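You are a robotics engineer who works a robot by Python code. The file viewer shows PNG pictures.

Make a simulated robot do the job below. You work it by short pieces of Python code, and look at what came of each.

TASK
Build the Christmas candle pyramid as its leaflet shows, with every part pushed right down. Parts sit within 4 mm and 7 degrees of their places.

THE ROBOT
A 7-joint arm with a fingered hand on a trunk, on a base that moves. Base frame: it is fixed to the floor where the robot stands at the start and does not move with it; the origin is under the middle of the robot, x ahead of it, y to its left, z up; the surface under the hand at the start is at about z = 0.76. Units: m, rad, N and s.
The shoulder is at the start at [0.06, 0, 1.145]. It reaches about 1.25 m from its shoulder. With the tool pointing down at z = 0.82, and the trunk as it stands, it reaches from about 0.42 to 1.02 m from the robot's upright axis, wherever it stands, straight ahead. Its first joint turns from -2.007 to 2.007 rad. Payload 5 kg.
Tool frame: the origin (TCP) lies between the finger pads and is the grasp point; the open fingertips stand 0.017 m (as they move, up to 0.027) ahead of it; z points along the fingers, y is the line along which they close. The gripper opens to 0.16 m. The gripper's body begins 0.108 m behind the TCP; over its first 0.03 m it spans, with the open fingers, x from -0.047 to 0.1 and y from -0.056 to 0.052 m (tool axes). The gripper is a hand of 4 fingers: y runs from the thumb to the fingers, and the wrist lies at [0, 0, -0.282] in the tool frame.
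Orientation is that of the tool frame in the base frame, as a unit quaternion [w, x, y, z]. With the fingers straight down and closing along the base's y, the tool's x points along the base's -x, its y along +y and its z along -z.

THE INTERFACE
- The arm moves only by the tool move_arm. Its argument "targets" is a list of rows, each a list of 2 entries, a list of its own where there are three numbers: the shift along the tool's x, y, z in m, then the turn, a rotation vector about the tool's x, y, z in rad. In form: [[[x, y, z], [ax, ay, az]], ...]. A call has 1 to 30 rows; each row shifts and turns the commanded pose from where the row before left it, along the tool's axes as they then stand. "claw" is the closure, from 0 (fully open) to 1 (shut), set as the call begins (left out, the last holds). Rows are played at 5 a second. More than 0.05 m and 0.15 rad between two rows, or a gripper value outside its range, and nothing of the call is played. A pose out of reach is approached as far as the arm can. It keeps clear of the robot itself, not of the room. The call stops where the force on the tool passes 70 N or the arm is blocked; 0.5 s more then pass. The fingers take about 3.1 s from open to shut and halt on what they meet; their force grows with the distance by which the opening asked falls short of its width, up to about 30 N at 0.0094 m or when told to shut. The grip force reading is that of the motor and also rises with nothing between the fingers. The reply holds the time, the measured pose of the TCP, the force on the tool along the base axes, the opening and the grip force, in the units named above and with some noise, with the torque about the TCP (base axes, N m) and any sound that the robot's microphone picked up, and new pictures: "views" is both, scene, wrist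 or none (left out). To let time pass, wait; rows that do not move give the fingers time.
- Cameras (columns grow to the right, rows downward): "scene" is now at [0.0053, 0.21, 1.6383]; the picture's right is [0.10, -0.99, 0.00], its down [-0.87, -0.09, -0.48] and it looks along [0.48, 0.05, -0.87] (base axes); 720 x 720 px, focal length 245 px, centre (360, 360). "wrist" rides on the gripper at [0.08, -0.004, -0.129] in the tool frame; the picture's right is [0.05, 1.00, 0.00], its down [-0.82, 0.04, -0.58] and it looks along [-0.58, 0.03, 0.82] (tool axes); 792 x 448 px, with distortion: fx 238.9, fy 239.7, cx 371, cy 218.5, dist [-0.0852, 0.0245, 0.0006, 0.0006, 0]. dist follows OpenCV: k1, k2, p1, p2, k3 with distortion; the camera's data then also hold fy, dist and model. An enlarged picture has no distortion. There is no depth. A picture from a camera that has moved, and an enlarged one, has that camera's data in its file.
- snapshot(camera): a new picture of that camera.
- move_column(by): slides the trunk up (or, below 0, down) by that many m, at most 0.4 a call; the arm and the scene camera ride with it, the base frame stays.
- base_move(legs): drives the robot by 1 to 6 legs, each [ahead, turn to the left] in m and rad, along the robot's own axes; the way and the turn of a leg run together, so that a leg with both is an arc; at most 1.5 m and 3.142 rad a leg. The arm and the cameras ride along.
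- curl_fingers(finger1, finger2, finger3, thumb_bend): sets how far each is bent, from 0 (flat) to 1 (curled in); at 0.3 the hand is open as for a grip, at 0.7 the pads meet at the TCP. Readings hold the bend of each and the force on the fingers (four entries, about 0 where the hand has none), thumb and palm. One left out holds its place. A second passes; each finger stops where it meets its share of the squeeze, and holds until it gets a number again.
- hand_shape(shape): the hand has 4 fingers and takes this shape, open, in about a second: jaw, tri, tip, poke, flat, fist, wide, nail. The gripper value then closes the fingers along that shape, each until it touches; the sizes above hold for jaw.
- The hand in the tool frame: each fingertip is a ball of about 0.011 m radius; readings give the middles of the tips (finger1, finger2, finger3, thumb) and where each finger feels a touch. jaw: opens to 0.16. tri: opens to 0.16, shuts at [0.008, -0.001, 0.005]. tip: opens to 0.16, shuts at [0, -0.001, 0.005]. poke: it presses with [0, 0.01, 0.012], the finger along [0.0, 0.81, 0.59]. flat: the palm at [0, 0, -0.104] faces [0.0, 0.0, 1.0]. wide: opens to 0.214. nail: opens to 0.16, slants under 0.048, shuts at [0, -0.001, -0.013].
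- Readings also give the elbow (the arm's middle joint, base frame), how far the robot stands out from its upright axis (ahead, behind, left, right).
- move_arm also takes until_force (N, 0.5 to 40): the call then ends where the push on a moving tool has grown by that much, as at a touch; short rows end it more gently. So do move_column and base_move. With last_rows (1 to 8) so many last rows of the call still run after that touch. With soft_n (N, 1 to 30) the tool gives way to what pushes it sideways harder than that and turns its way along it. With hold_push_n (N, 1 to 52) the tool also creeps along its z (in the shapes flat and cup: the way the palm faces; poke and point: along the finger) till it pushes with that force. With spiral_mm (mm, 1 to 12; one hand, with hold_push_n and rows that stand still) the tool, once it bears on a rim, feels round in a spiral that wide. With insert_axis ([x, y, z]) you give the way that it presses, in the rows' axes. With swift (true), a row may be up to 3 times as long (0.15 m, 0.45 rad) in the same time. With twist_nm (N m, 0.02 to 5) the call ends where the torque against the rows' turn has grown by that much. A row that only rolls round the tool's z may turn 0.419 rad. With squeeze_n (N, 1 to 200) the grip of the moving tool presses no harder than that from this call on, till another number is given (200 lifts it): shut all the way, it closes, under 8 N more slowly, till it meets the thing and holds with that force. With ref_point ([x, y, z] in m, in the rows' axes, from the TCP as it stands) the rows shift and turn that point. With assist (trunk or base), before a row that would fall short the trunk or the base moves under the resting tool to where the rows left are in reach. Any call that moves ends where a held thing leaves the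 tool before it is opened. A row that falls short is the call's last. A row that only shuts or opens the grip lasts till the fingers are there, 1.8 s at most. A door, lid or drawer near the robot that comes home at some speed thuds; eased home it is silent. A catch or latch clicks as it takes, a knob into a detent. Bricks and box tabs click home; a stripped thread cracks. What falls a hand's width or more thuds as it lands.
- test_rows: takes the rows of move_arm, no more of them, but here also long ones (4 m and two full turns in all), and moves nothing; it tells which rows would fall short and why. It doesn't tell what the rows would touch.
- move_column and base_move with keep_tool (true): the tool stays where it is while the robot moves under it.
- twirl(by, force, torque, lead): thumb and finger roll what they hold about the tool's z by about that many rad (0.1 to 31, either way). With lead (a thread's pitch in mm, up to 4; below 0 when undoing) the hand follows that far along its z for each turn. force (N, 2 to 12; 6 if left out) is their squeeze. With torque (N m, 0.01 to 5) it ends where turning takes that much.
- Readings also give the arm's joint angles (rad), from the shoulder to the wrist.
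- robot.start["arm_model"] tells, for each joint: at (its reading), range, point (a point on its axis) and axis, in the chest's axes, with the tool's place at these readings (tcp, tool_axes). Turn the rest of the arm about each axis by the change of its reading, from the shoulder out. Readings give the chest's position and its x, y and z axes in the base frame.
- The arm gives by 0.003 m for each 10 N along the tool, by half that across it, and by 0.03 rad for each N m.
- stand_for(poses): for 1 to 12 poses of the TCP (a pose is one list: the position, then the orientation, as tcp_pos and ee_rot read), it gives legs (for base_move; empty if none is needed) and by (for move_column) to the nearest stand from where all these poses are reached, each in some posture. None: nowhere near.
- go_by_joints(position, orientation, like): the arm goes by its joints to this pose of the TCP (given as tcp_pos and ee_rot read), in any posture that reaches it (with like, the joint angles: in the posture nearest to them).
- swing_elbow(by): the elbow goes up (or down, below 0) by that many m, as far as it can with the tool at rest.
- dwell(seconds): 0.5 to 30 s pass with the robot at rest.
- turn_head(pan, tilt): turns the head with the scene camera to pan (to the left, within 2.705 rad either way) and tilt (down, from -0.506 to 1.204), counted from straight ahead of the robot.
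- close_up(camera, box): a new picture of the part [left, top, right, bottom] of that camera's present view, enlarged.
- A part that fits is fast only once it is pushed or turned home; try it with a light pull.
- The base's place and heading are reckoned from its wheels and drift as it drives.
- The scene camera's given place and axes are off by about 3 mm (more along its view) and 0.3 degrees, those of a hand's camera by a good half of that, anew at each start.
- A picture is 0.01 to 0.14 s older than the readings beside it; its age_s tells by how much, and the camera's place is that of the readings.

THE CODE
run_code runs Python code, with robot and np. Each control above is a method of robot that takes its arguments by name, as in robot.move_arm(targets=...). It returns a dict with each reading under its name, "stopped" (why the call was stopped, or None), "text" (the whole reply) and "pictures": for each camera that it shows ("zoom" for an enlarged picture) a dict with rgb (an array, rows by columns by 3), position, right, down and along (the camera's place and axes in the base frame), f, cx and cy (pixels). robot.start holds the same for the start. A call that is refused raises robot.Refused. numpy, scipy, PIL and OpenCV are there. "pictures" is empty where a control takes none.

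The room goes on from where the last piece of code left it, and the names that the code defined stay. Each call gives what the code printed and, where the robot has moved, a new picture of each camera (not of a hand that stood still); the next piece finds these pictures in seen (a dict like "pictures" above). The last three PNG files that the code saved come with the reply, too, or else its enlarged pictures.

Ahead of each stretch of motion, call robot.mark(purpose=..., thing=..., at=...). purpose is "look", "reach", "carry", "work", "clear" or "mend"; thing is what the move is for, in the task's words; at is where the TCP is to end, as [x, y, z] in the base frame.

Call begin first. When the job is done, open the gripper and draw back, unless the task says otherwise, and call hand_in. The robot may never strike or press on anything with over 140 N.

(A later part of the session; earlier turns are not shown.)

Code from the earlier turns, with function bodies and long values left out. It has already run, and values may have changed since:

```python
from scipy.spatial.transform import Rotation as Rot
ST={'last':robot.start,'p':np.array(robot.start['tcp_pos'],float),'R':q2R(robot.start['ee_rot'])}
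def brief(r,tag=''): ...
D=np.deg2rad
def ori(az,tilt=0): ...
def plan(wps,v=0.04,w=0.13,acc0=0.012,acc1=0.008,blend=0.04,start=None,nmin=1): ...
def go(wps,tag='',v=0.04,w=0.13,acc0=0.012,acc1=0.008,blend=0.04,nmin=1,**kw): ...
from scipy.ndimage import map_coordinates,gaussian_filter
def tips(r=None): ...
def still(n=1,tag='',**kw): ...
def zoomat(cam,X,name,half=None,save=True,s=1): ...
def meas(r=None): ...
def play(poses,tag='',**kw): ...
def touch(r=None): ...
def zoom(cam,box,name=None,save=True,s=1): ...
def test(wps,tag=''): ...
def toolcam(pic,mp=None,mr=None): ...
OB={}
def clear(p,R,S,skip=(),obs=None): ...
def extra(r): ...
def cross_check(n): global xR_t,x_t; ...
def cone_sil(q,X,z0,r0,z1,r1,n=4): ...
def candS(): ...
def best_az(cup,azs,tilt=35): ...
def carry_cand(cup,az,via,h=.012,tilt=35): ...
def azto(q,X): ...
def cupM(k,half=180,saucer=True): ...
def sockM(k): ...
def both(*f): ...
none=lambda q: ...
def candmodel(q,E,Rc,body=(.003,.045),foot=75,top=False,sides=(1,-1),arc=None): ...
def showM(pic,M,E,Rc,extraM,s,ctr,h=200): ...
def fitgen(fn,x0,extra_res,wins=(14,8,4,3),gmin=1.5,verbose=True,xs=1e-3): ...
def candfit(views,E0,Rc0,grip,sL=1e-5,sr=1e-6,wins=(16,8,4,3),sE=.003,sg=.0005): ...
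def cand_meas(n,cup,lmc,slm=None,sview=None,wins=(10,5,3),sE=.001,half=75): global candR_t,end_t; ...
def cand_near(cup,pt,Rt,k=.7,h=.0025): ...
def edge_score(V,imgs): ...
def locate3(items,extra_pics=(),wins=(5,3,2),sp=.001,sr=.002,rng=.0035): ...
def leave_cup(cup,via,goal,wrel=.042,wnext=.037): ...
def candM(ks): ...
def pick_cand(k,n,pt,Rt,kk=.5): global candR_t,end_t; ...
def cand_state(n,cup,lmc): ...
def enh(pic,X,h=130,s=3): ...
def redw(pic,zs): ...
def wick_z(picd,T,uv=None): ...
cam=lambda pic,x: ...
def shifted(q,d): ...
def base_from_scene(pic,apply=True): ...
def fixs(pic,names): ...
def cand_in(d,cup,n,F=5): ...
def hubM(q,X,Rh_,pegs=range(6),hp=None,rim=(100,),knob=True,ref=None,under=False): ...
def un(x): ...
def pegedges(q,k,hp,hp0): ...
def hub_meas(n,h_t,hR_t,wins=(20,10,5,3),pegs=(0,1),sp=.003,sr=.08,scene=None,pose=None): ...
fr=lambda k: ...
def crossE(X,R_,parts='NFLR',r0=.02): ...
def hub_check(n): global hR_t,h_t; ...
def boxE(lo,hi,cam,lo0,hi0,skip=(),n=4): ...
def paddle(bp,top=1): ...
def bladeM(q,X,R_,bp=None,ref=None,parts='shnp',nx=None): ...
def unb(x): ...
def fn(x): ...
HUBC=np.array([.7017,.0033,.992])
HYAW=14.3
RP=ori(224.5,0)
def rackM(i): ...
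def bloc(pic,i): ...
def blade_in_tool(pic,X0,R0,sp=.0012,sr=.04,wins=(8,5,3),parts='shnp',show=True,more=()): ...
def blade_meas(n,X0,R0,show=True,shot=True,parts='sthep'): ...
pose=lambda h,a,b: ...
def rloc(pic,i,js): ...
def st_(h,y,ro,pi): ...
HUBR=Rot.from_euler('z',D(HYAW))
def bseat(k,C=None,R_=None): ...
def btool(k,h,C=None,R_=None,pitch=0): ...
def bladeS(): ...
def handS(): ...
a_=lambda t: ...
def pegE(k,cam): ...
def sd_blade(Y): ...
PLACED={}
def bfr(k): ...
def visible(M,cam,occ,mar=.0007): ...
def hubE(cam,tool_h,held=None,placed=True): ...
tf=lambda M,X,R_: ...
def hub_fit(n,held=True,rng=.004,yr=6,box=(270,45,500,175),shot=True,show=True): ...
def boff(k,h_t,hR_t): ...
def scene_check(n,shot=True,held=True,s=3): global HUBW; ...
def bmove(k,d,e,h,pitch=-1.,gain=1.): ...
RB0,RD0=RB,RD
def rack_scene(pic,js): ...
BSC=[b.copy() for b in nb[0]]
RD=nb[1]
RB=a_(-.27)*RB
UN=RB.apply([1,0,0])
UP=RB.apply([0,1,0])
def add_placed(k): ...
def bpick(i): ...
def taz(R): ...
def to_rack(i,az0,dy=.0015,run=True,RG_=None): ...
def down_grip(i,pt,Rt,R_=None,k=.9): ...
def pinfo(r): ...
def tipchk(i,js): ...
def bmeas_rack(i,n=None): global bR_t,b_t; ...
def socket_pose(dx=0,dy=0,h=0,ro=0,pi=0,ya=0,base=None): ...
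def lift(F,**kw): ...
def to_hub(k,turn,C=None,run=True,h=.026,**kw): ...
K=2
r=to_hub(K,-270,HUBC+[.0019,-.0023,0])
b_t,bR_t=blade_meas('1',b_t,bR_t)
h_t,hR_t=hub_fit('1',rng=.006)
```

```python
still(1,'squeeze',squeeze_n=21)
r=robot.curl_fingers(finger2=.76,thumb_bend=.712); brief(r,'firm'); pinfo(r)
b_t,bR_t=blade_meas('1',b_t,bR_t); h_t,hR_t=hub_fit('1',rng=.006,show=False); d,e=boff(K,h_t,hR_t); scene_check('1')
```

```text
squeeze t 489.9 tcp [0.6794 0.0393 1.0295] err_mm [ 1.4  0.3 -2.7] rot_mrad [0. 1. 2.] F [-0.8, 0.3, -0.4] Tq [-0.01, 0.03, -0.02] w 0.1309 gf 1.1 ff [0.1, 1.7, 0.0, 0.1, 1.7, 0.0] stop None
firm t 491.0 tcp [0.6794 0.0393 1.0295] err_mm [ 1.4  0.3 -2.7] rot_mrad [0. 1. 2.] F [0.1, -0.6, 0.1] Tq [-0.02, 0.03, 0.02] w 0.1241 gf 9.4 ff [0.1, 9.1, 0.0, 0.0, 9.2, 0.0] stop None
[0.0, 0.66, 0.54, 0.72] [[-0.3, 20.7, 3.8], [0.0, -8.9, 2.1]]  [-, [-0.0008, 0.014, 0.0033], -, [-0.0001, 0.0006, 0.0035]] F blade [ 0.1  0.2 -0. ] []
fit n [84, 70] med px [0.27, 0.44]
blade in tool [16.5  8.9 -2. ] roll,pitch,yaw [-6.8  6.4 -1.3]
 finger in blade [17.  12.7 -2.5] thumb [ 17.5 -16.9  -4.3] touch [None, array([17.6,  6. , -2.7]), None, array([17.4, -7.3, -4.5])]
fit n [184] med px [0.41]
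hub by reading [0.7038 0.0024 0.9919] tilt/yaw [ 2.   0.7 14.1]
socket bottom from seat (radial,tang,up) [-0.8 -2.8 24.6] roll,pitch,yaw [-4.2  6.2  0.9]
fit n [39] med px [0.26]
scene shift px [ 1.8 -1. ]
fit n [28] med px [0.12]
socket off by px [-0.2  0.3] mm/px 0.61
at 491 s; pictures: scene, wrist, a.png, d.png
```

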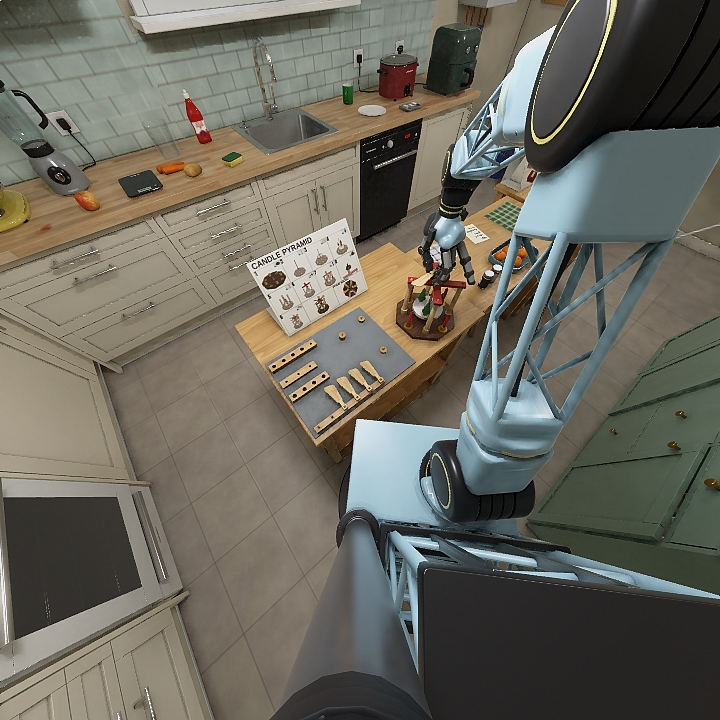

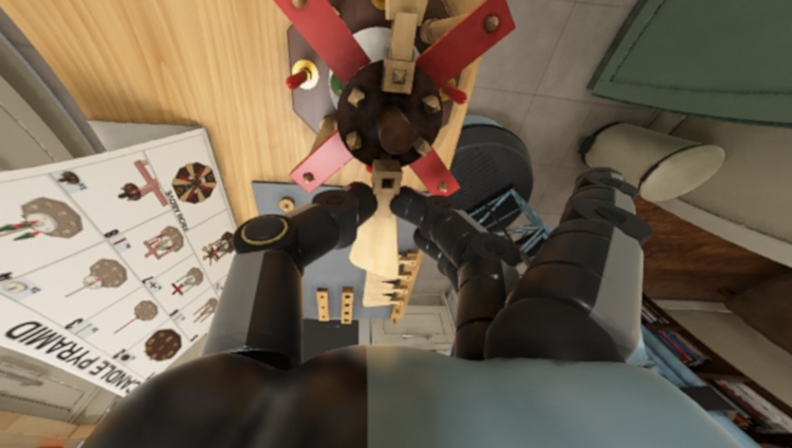

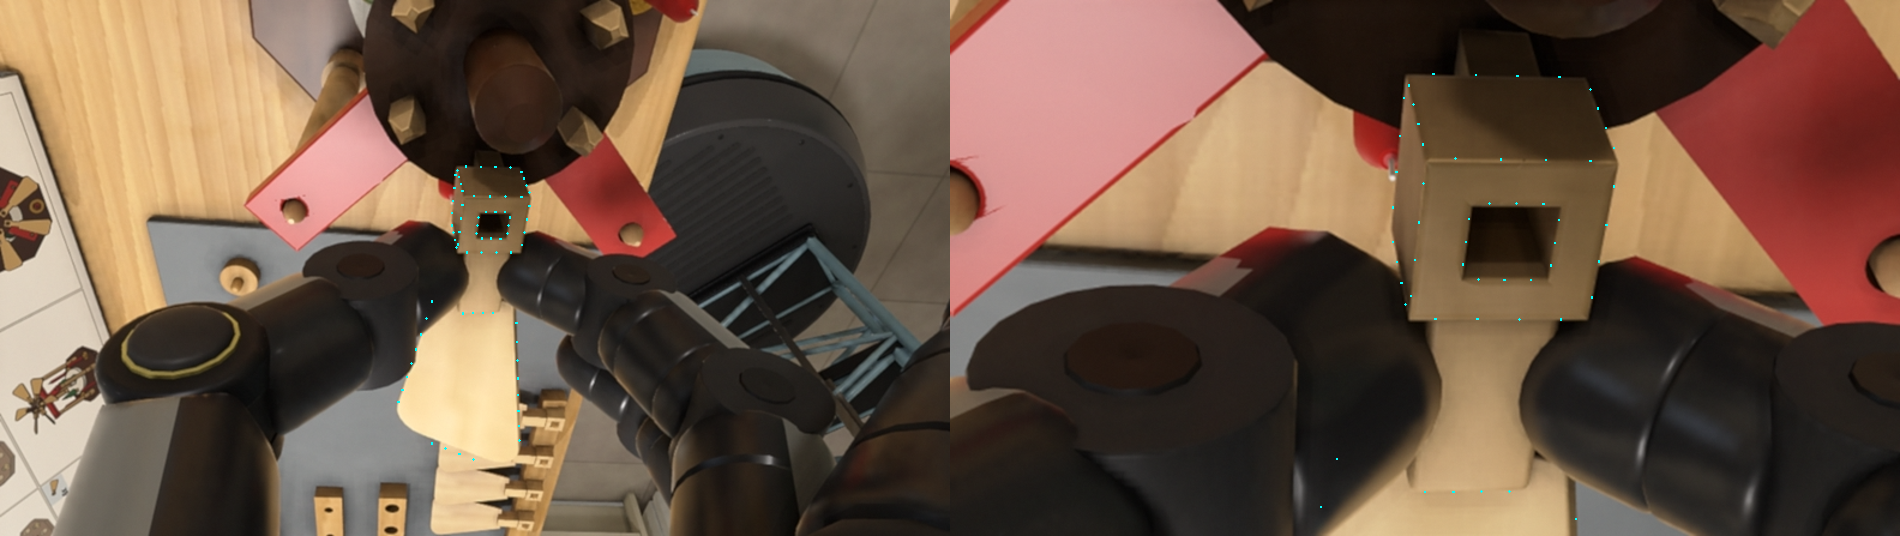

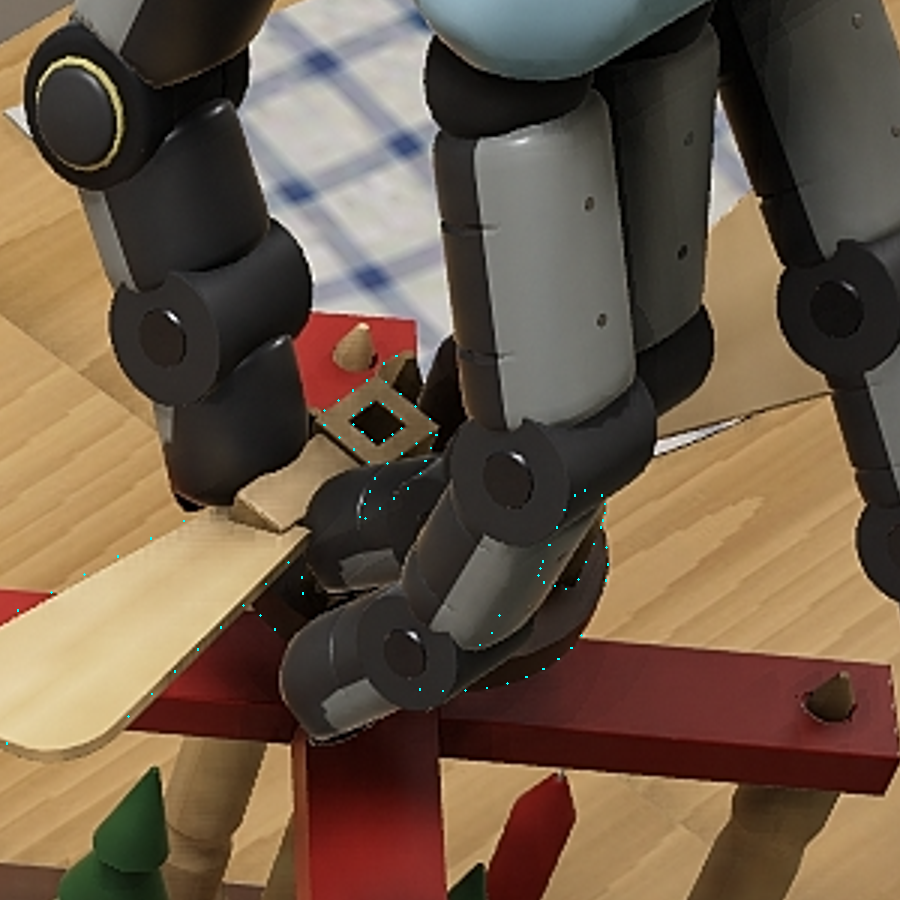

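```python
RT0=RP.inv()*RB0
def blade_meas(n,X0,R0,show=True,shot=True,parts='sthep',pr=(-6,10)):
    if shot: zoom('wrist',[310,150,442,225],'wbz%s'%n,save=False); zoom('wrist',[200,100,560,304],'wbq%s'%n,save=False)
    pics=('wbq%s'%n,'wbz%s'%n); qs_=[toolcam(p_) for p_ in pics]; imgs=[gaussian_filter(q['rgb'].astype(float),(1.2,1.2,0)) for q in qs_]
    f2,th=tips(); X0=X0.copy(); X0[1]=(f2[1]+th[1])/2+.0022; piv=np.array([.0175,0,-.004]); res=[]
    for a in np.arange(pr[0],pr[1]+.1,2):
        R1=R0*Rot.from_euler('y',D(a)); X1=X0+R0.apply(piv)-R1.apply(piv); Ms=[[tuple(np.vstack(v) for v in zip(*bladeM(q,X1,R1,parts='sth')))] for q in qs_]
        best=max((edge_score([(q,[(m[0]+[a_1,b,0],m[1]) for m in M]) for q,M in zip(qs_,Ms)],imgs),a_1,b) for a_1 in np.arange(-.0015,.0016,.0003) for b in np.arange(-.003,.0031,.0003)); X1=X1+[best[1],best[2],0]
        RR=[R1*Rot.from_euler('yz',[D(e_),D(b)]) for e_ in (-.7,0,.7) for b in np.arange(-5,5.1,.5)]
        sc=[edge_score([(qs_[0],bladeM(qs_[0],X1,R_,parts='ep'))],imgs[:1]) for R_ in RR]; res.append((best[0]+max(sc),a,X1,RR[int(np.argmax(sc))]))
    b=max(res,key=lambda v:v[0])
    return blade_in_tool(pics[0],b[2],b[3],more=pics[1:],parts=parts,wins=(8,5,3),show=show)
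b_t,bR_t=blade_meas('1',b_t,bR_t,shot=False); d,e=boff(K,h_t,hR_t); scene_check('1',shot=False)
```

```text
fit n [84, 70] med px [0.3, 0.55]
blade in tool [16.5  8.9 -2. ] roll,pitch,yaw [-6.9  6.5 -1.3]
 finger in blade [17.  12.7 -2.4] thumb [ 17.5 -16.9  -4.2] touch [None, array([17.6,  6. , -2.7]), None, array([17.4, -7.3, -4.5])]
socket bottom from seat (radial,tang,up) [-0.8 -2.8 24.6] roll,pitch,yaw [-4.3  6.2  1. ]
fit n [39] med px [0.26]
scene shift px [ 1.8 -1. ]
fit n [28] med px [0.23]
socket off by px [-0.2  0.3] mm/px 0.61
at 491 s; pictures: a.png, d.png
```

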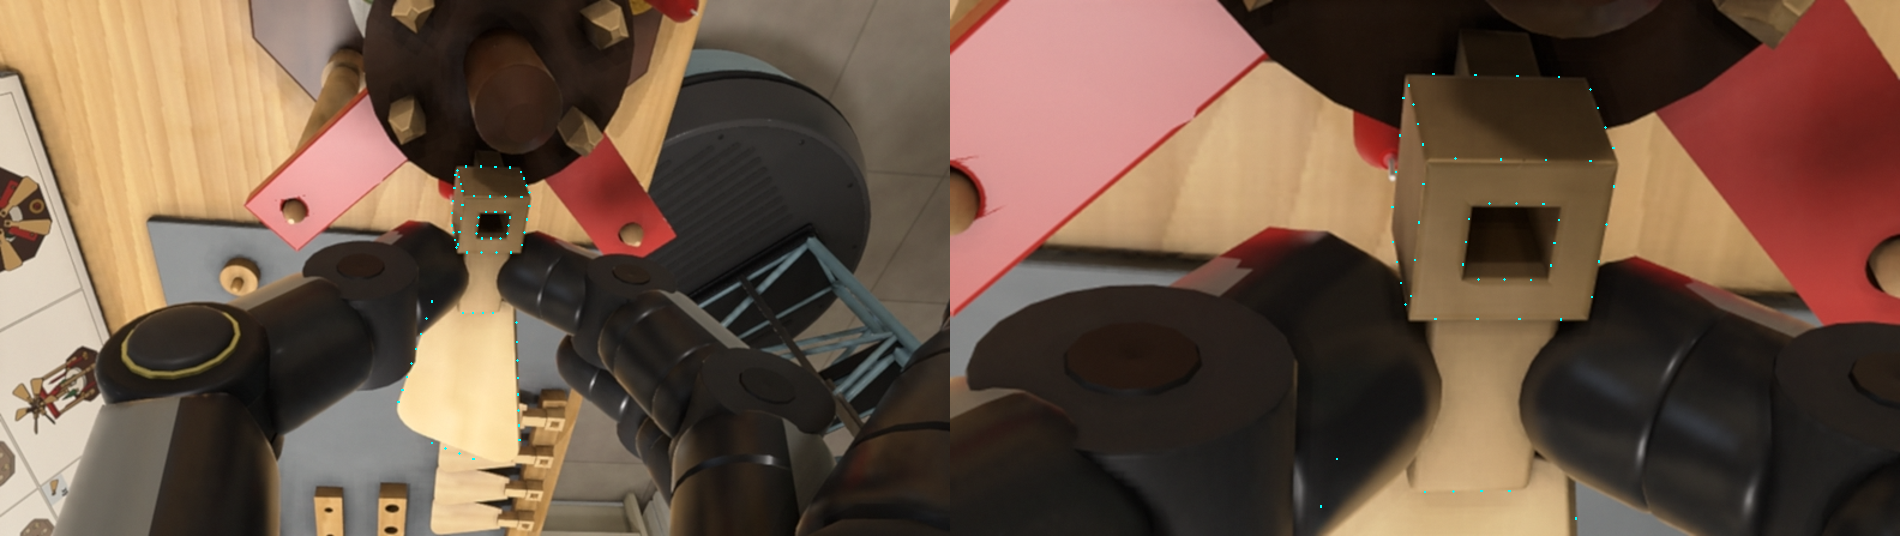

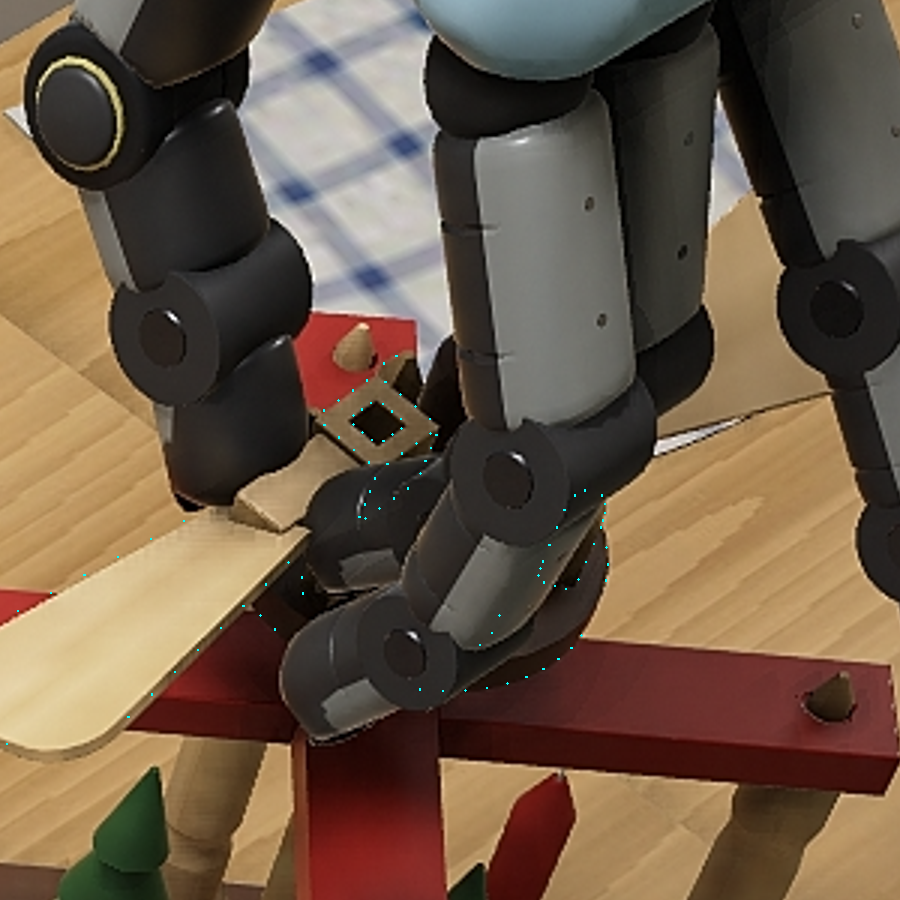

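```python
piv=np.array([.0175,0,-.004]); R1=bR_t*Rot.from_euler('y',D(3.4)); X1=b_t+bR_t.apply(piv)-R1.apply(piv)
b_t,bR_t=blade_in_tool('wbq1',X1,R1,more=('wbz1',),parts='sthep',wins=(8,5,3)); d,e=boff(K,h_t,hR_t); scene_check('1',shot=False,s=2.5)
```

```text
fit n [87, 70] med px [0.32, 0.27]
blade in tool [16.3  8.9 -2. ] roll,pitch,yaw [-6.8  7.5 -1.1]
 finger in blade [16.9 12.6 -2.2] thumb [ 17.3 -17.   -4. ] touch [None, array([17.5,  5.9, -2.4]), None, array([17.3, -7.4, -4.2])]
socket bottom from seat (radial,tang,up) [-0.9 -2.8 24.7] roll,pitch,yaw [-4.2  7.3  1.2]
fit n [39] med px [0.26]
scene shift px [ 1.8 -1. ]
fit n [28] med px [0.0]
socket off by px [0.  0.2] mm/px 0.61
at 491 s; pictures: a.png, d.png
```

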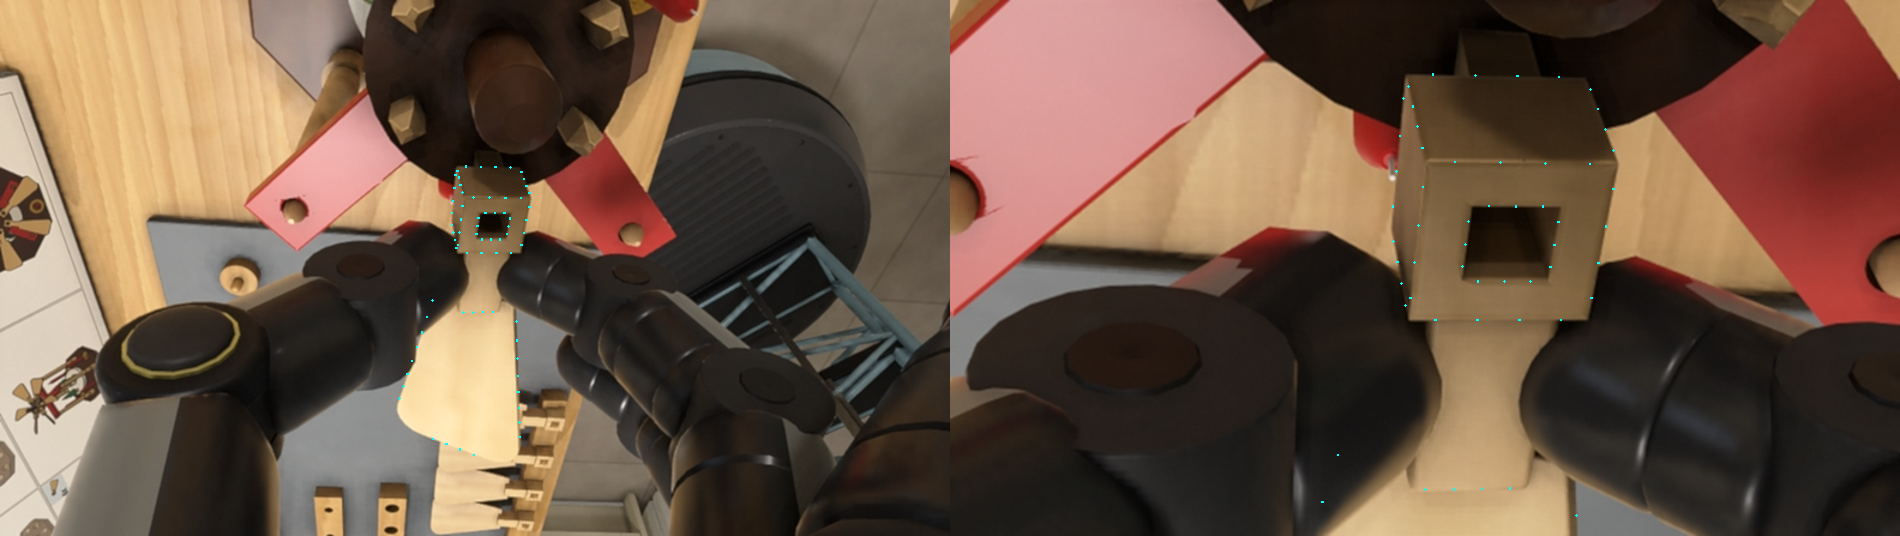

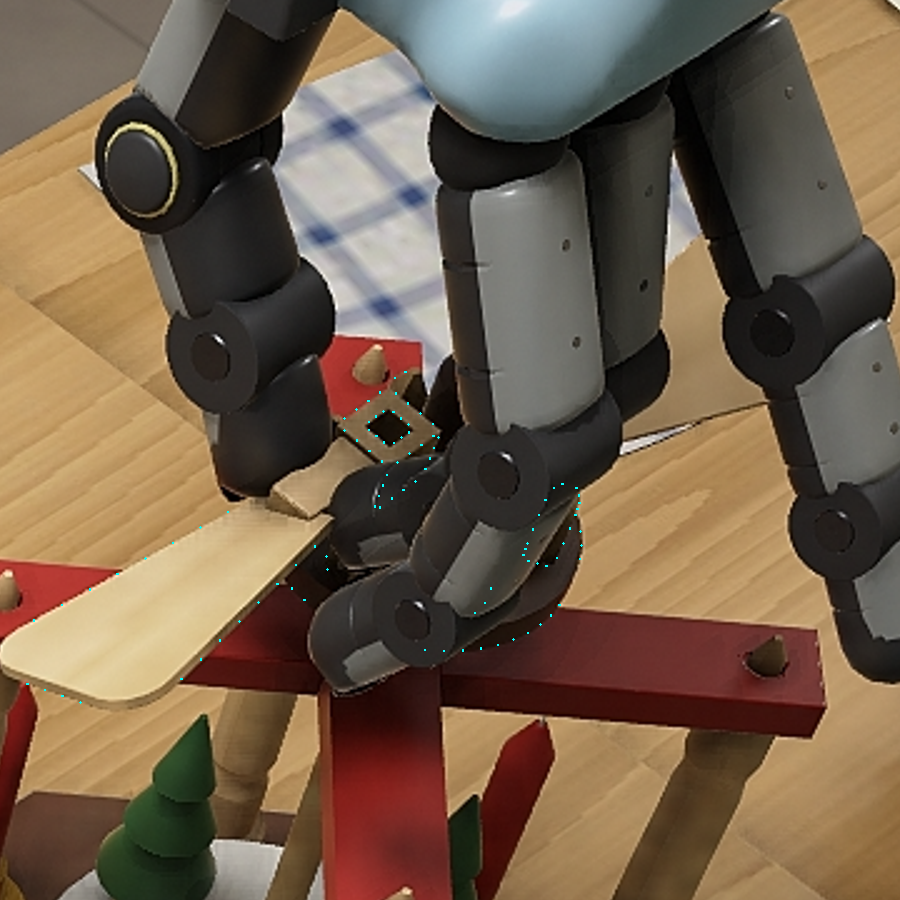

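```python
r=go(bmove(K,d,e,.022),'near',w=.06,nmin=3)
b_t,bR_t=blade_meas('1',b_t,bR_t,pr=(-2,4)); h_t,hR_t=hub_fit('1',rng=.006); d,e=boff(K,h_t,hR_t)
```

```text
near t 492.6 tcp [0.6779 0.0377 1.0297] err_mm [ 0.3  0.4 -1.7] rot_mrad [8. 2. 3.] F [-0.2, 0.4, -0.7] Tq [0.02, 0.05, 0.0] w 0.1241 gf 8.7 ff [0.1, 9.2, 0.0, 0.1, 9.3, 0.0] stop None
fit n [86, 70] med px [0.27, 0.34]
blade in tool [16.3  9.1 -2.2] roll,pitch,yaw [-8.   7.4 -1.1]
 finger in blade [16.9 12.6 -2.1] thumb [ 17.3 -16.9  -4.5] touch [None, array([16.9,  6.2, -2.5]), None, array([16.8, -7.3, -5.3])]
fit n [182] med px [0.28]
hub by reading [0.7028 0.0029 0.991 ] tilt/yaw [ 2.1  0.7 14.1]
socket bottom from seat (radial,tang,up) [-0.2 -0.5 23.6] roll,pitch,yaw [-1.3 -1.5 -0.1]
at 493 s; pictures: scene, wrist, a.png, c.png
```

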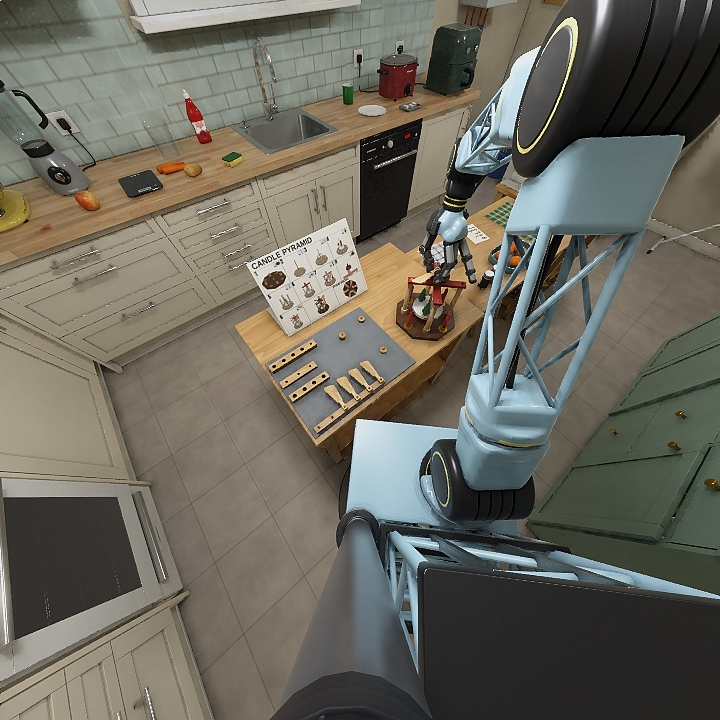

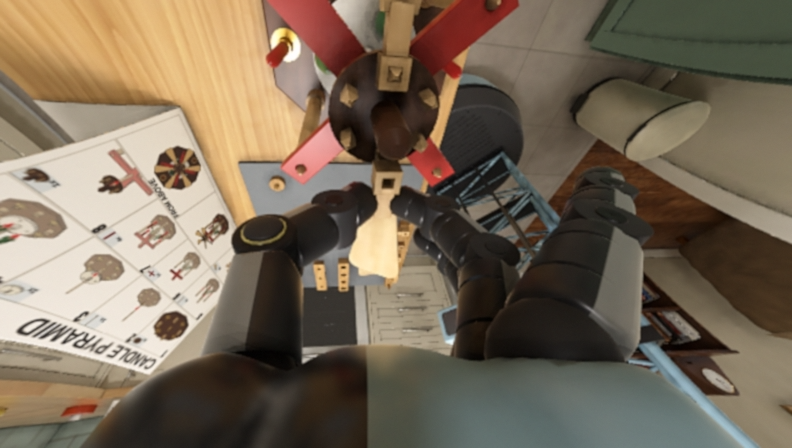

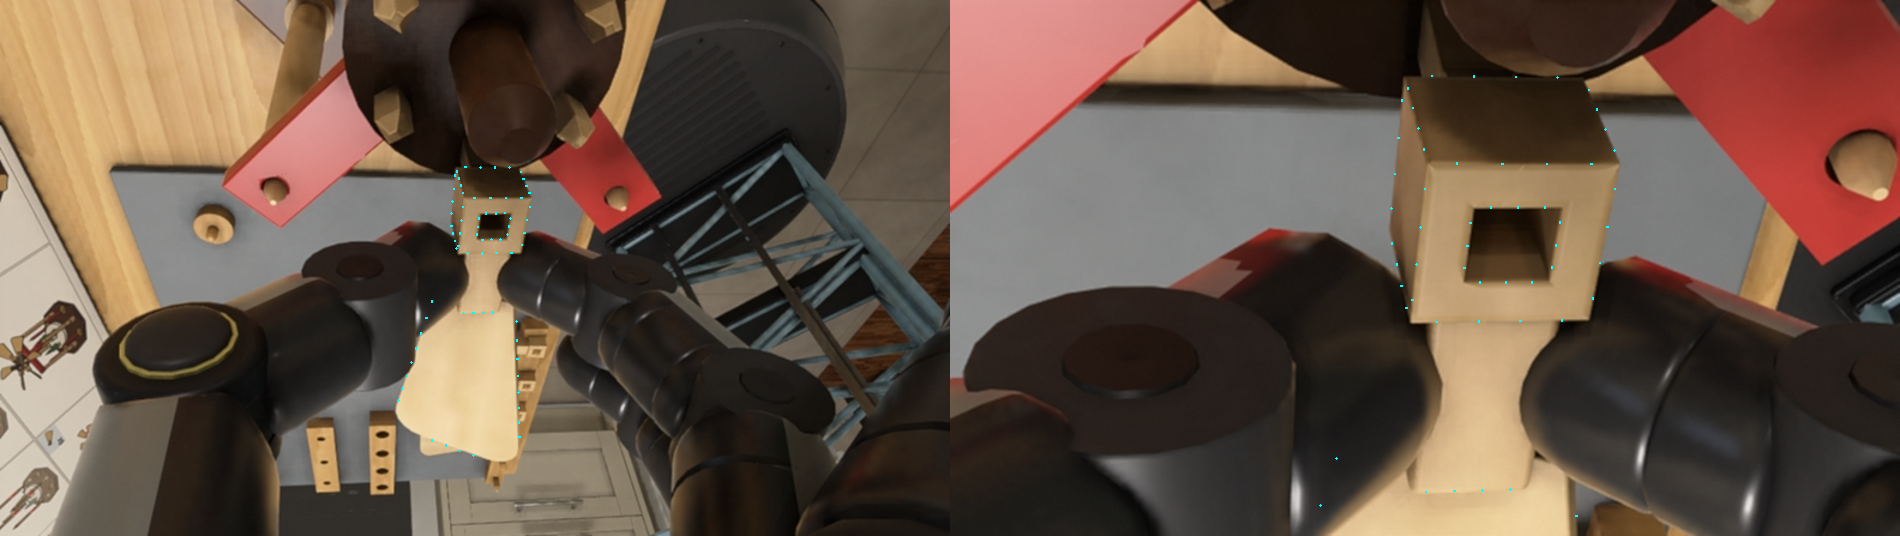

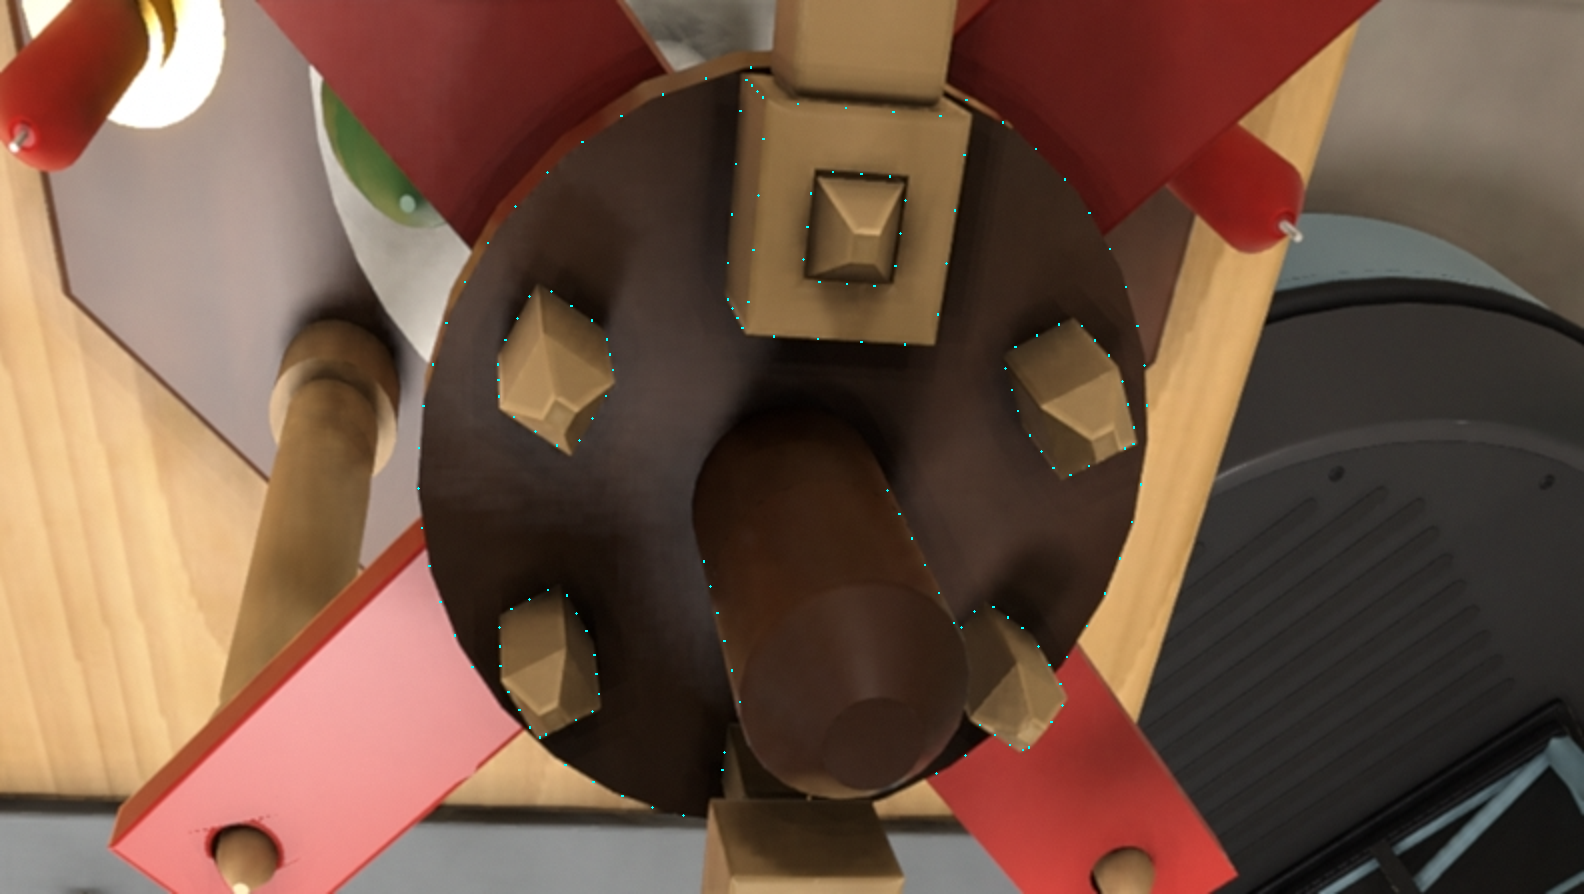

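```python
def insert(n,k,d,e,end=-.003):
    global b_t,bR_t,h_t,hR_t
    hs=list(np.arange(d[2]-.002,.0025,-.0026))+list(np.arange(.001,end-1e-6,-.00133))
    r=play(bmove(k,d,e,hs),'onto peg',until_force=3); print(extra(r),touch())
    b_t,bR_t=blade_meas(n,b_t,bR_t,pr=(-4,6)); h_t,hR_t=hub_fit(n,rng=.006); d,e=boff(k,h_t,hR_t); scene_check(n,s=2.5); return d,e
d,e=insert('1',K,d,e)
```

```text
onto peg t 495.3 tcp [0.6768 0.0372 1.0045] err_mm [-0.1 -0.8  0. ] rot_mrad [6. 3. 2.] F [-0.9, 0.6, 2.1] Tq [-0.03, 0.03, -0.01] w 0.124 gf 9.2 ff [0.0, 9.4, 0.0, 0.1, 9.6, 0.0] stop None
[]  [-, [-0.0003, 0.0134, 0.0035], -, [-0.0004, 0.0002, 0.0036]]
fit n [80, 58] med px [0.24, 0.38]
blade in tool [15.9  9.3 -4. ] roll,pitch,yaw [-7.6 11.6 -1.2]
 finger in blade [17.  12.6 -2.8] thumb [ 17.1 -15.9  -4.7] touch [None, array([17.2,  5.3, -3.4]), None, array([17.8, -7.8, -5.2])]
fit n [166] med px [0.31]
hub by reading [0.7032 0.0014 0.9921] tilt/yaw [-0.1 -0.7 16.2]
socket bottom from seat (radial,tang,up) [-0.7 -0.3  0.6] roll,pitch,yaw [ 0.2  0.8 -1.9]
fit n [41] med px [0.26]
scene shift px [ 3.2 -2.5]
fit n [28] med px [0.23]
socket off by px [-1.   1.7] mm/px 0.62
at 495 s; pictures: scene, wrist, a.png, c.png, d.png
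```

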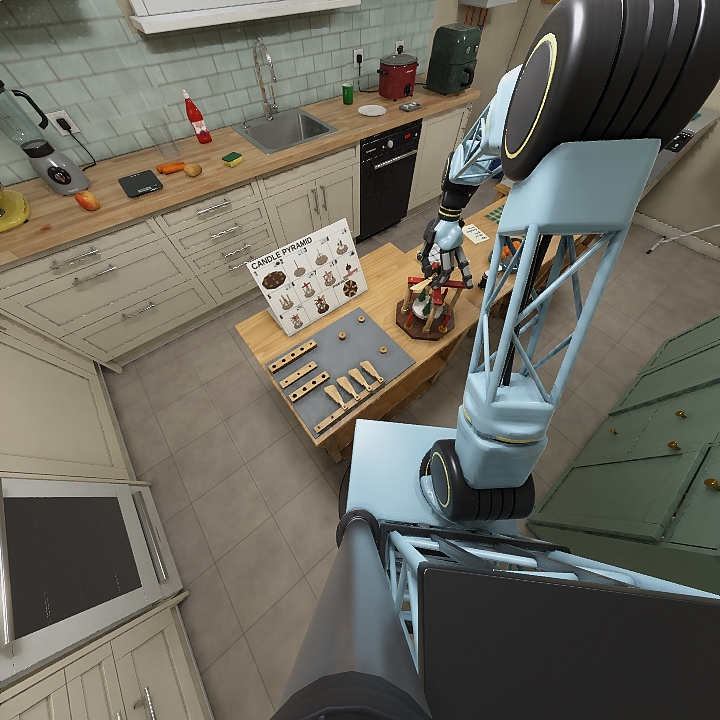

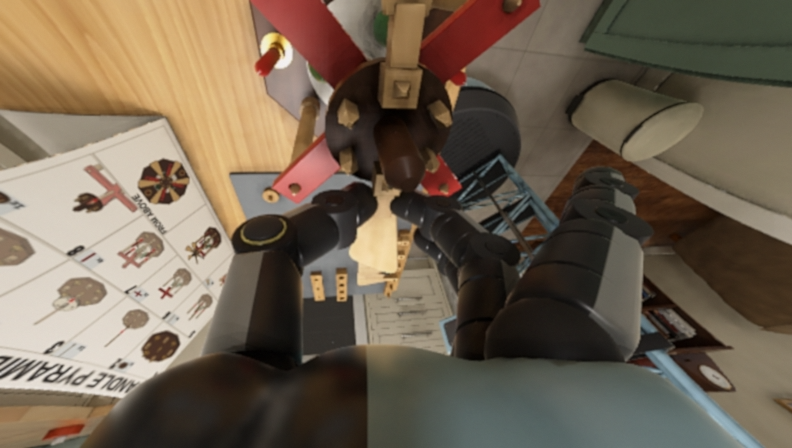

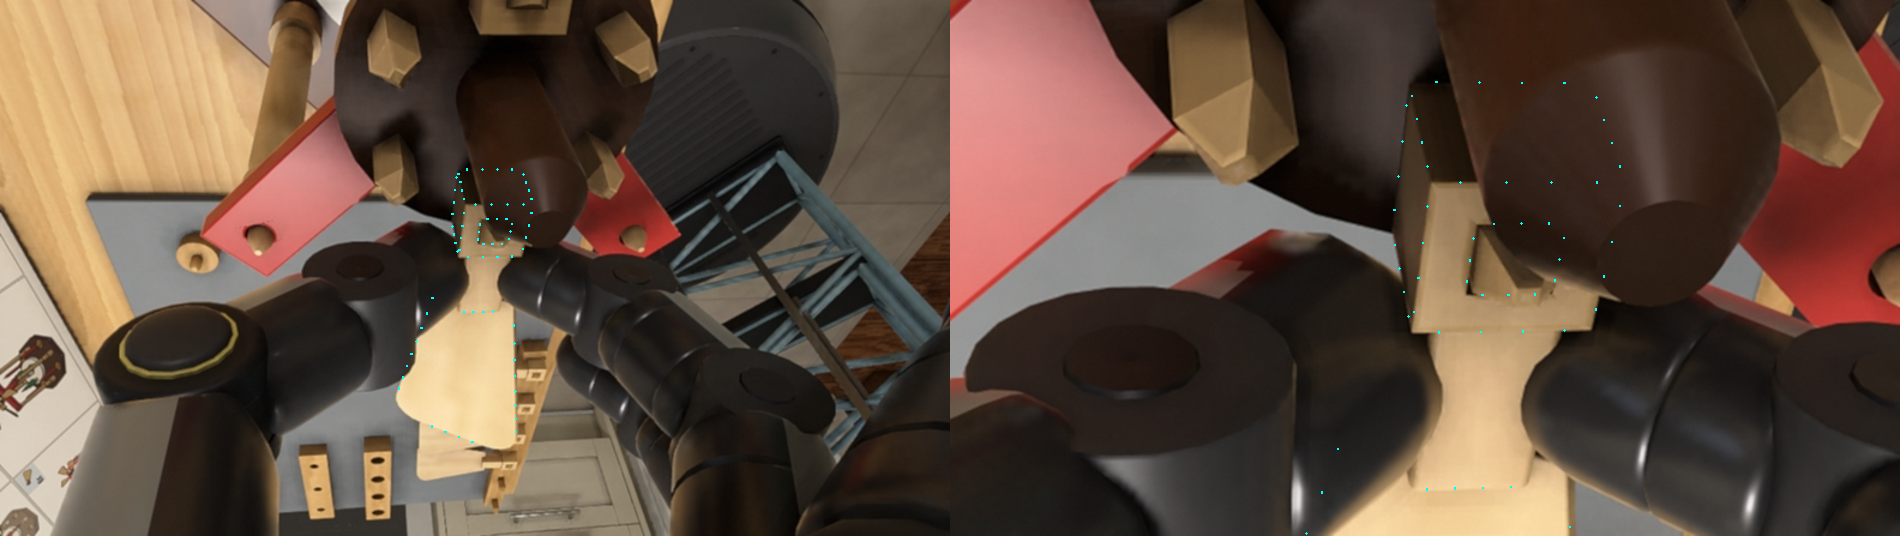

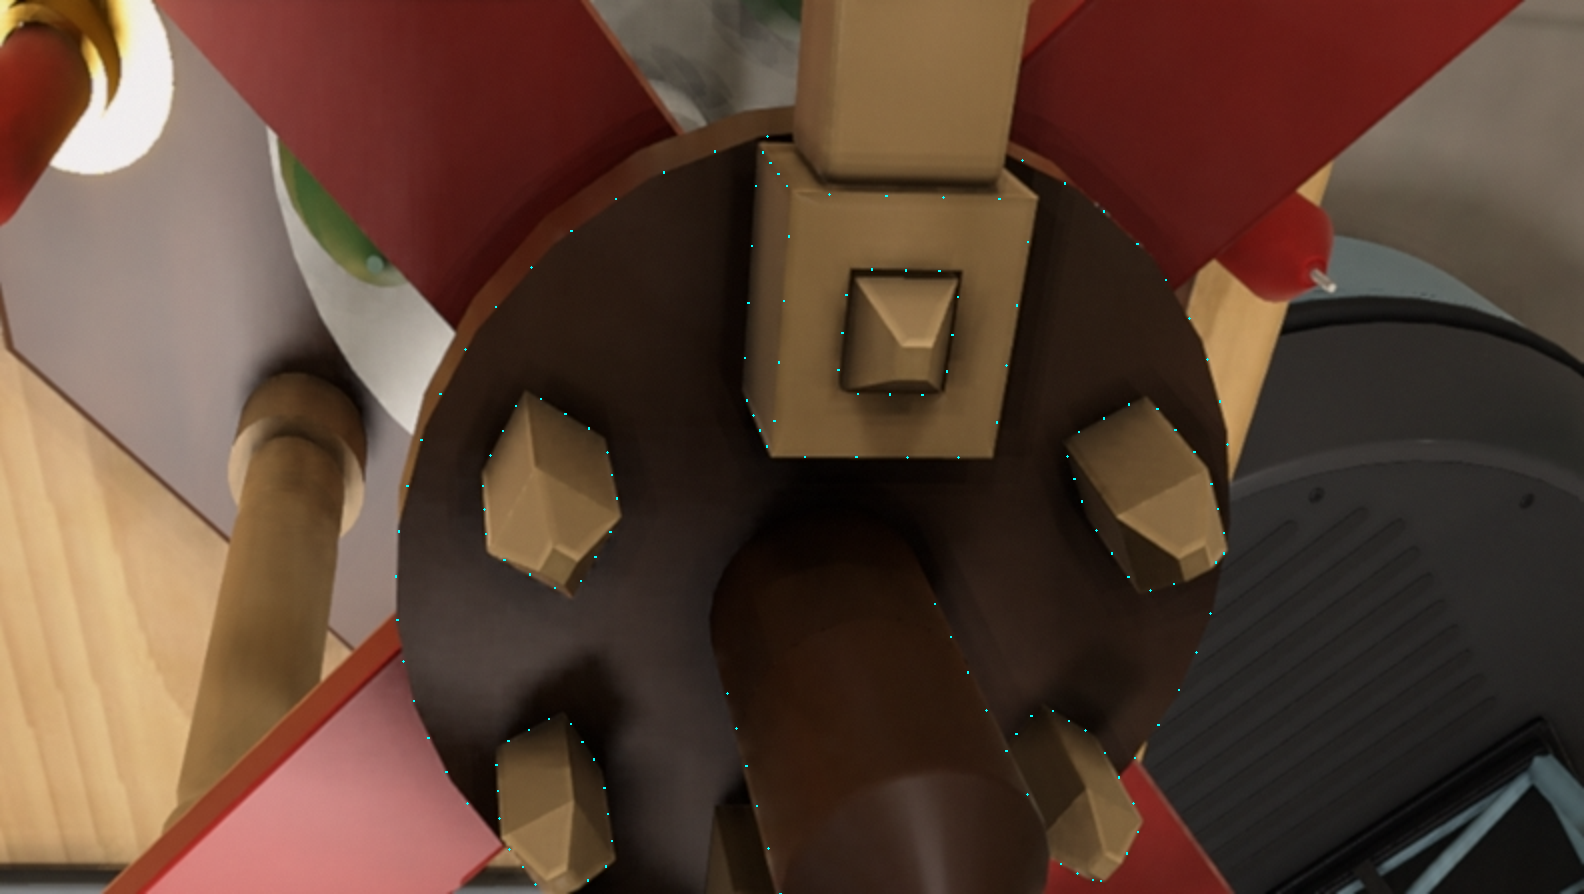

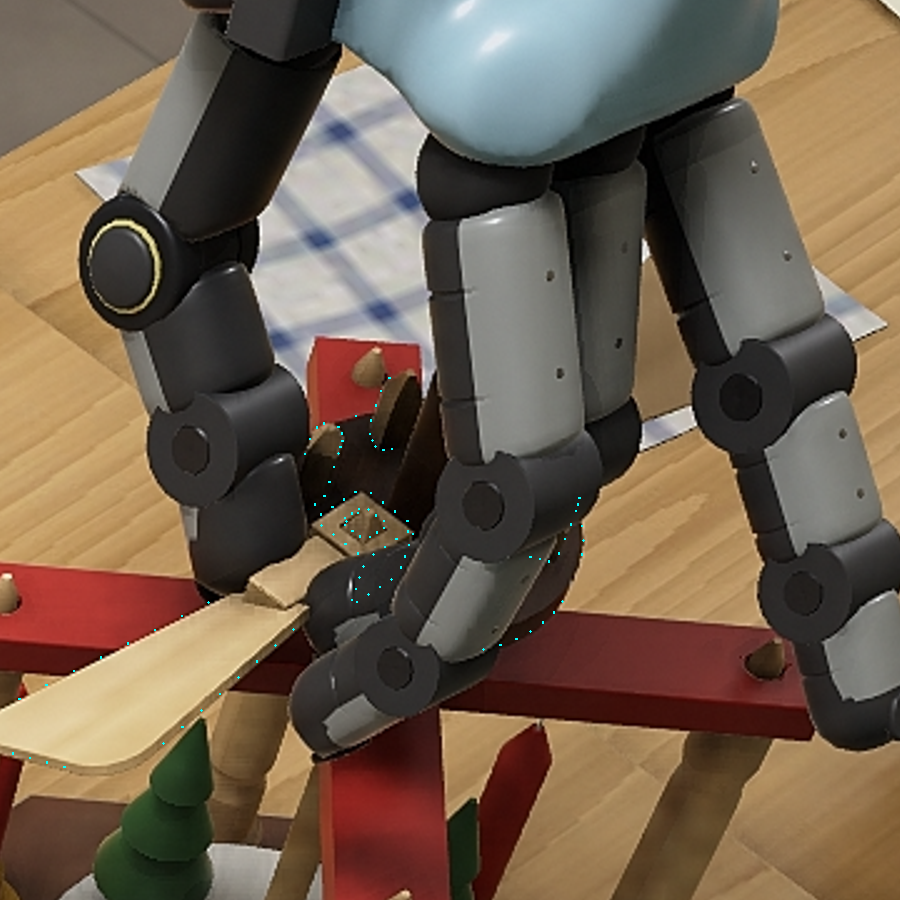

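```python
def release(n,k,f2=.618,th=.668):
    global h_t,hR_t,HUBR,HYAW,BSC,RD,RB,UN,UP
    robot.mark(purpose='clear',thing='blade',at=(ST['p']+[0,0,.06]).round(3).tolist())
    r=robot.curl_fingers(finger2=f2,thumb_bend=th); brief(r,'release'); pinfo(r)
    PLACED[k]=True; h_t,hR_t=hub_fit(n+'r',held=False,rng=.006); p,R=meas(); HYAW=np.rad2deg((R*hR_t).as_rotvec()[2]); HUBR=a_(HYAW)
    for j in PLACED: add_placed(j)
    return r
def rack_update(js):
    global BSC,RD,RB,UN,UP
    zoomat('scene',BSC[3]+UN*.02,'srk',save=False); nb=rack_scene('srk',js); dy=nb[1]*RD.inv(); BSC=[b.copy() for b in nb[0]]; RD=nb[1]; RB=dy*RB; UN=RB.apply([1,0,0]); UP=RB.apply([0,1,0])
r=release('1',2); rack_update(range(2,6))
```

```text
release t 496.3 tcp [0.6775 0.0375 1.004 ] err_mm [ 0.6 -0.5 -0.5] rot_mrad [6. 3. 2.] F [0.3, 0.1, -1.6] Tq [-0.01, 0.02, -0.02] w 0.1365 gf 0.0 ff [0.0, 0.1, 0.0, 0.0, 0.0, 0.0] stop None
[0.0, 0.61, 0.54, 0.65] [[0.2, 29.4, 5.8], [0.7, -20.0, 4.1]] None F blade [ 0.2 -0.   0.7] []
fit n [160] med px [0.3]
hub by reading [0.7021 0.0041 0.9921] tilt/yaw [-0.4 -0.3 15.2]
fit n [190] med px [0.21]
rack shift mm [-0.   0.1] yaw -0.08
at 496 s; pictures: scene, wrist, c.png, b.png
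```

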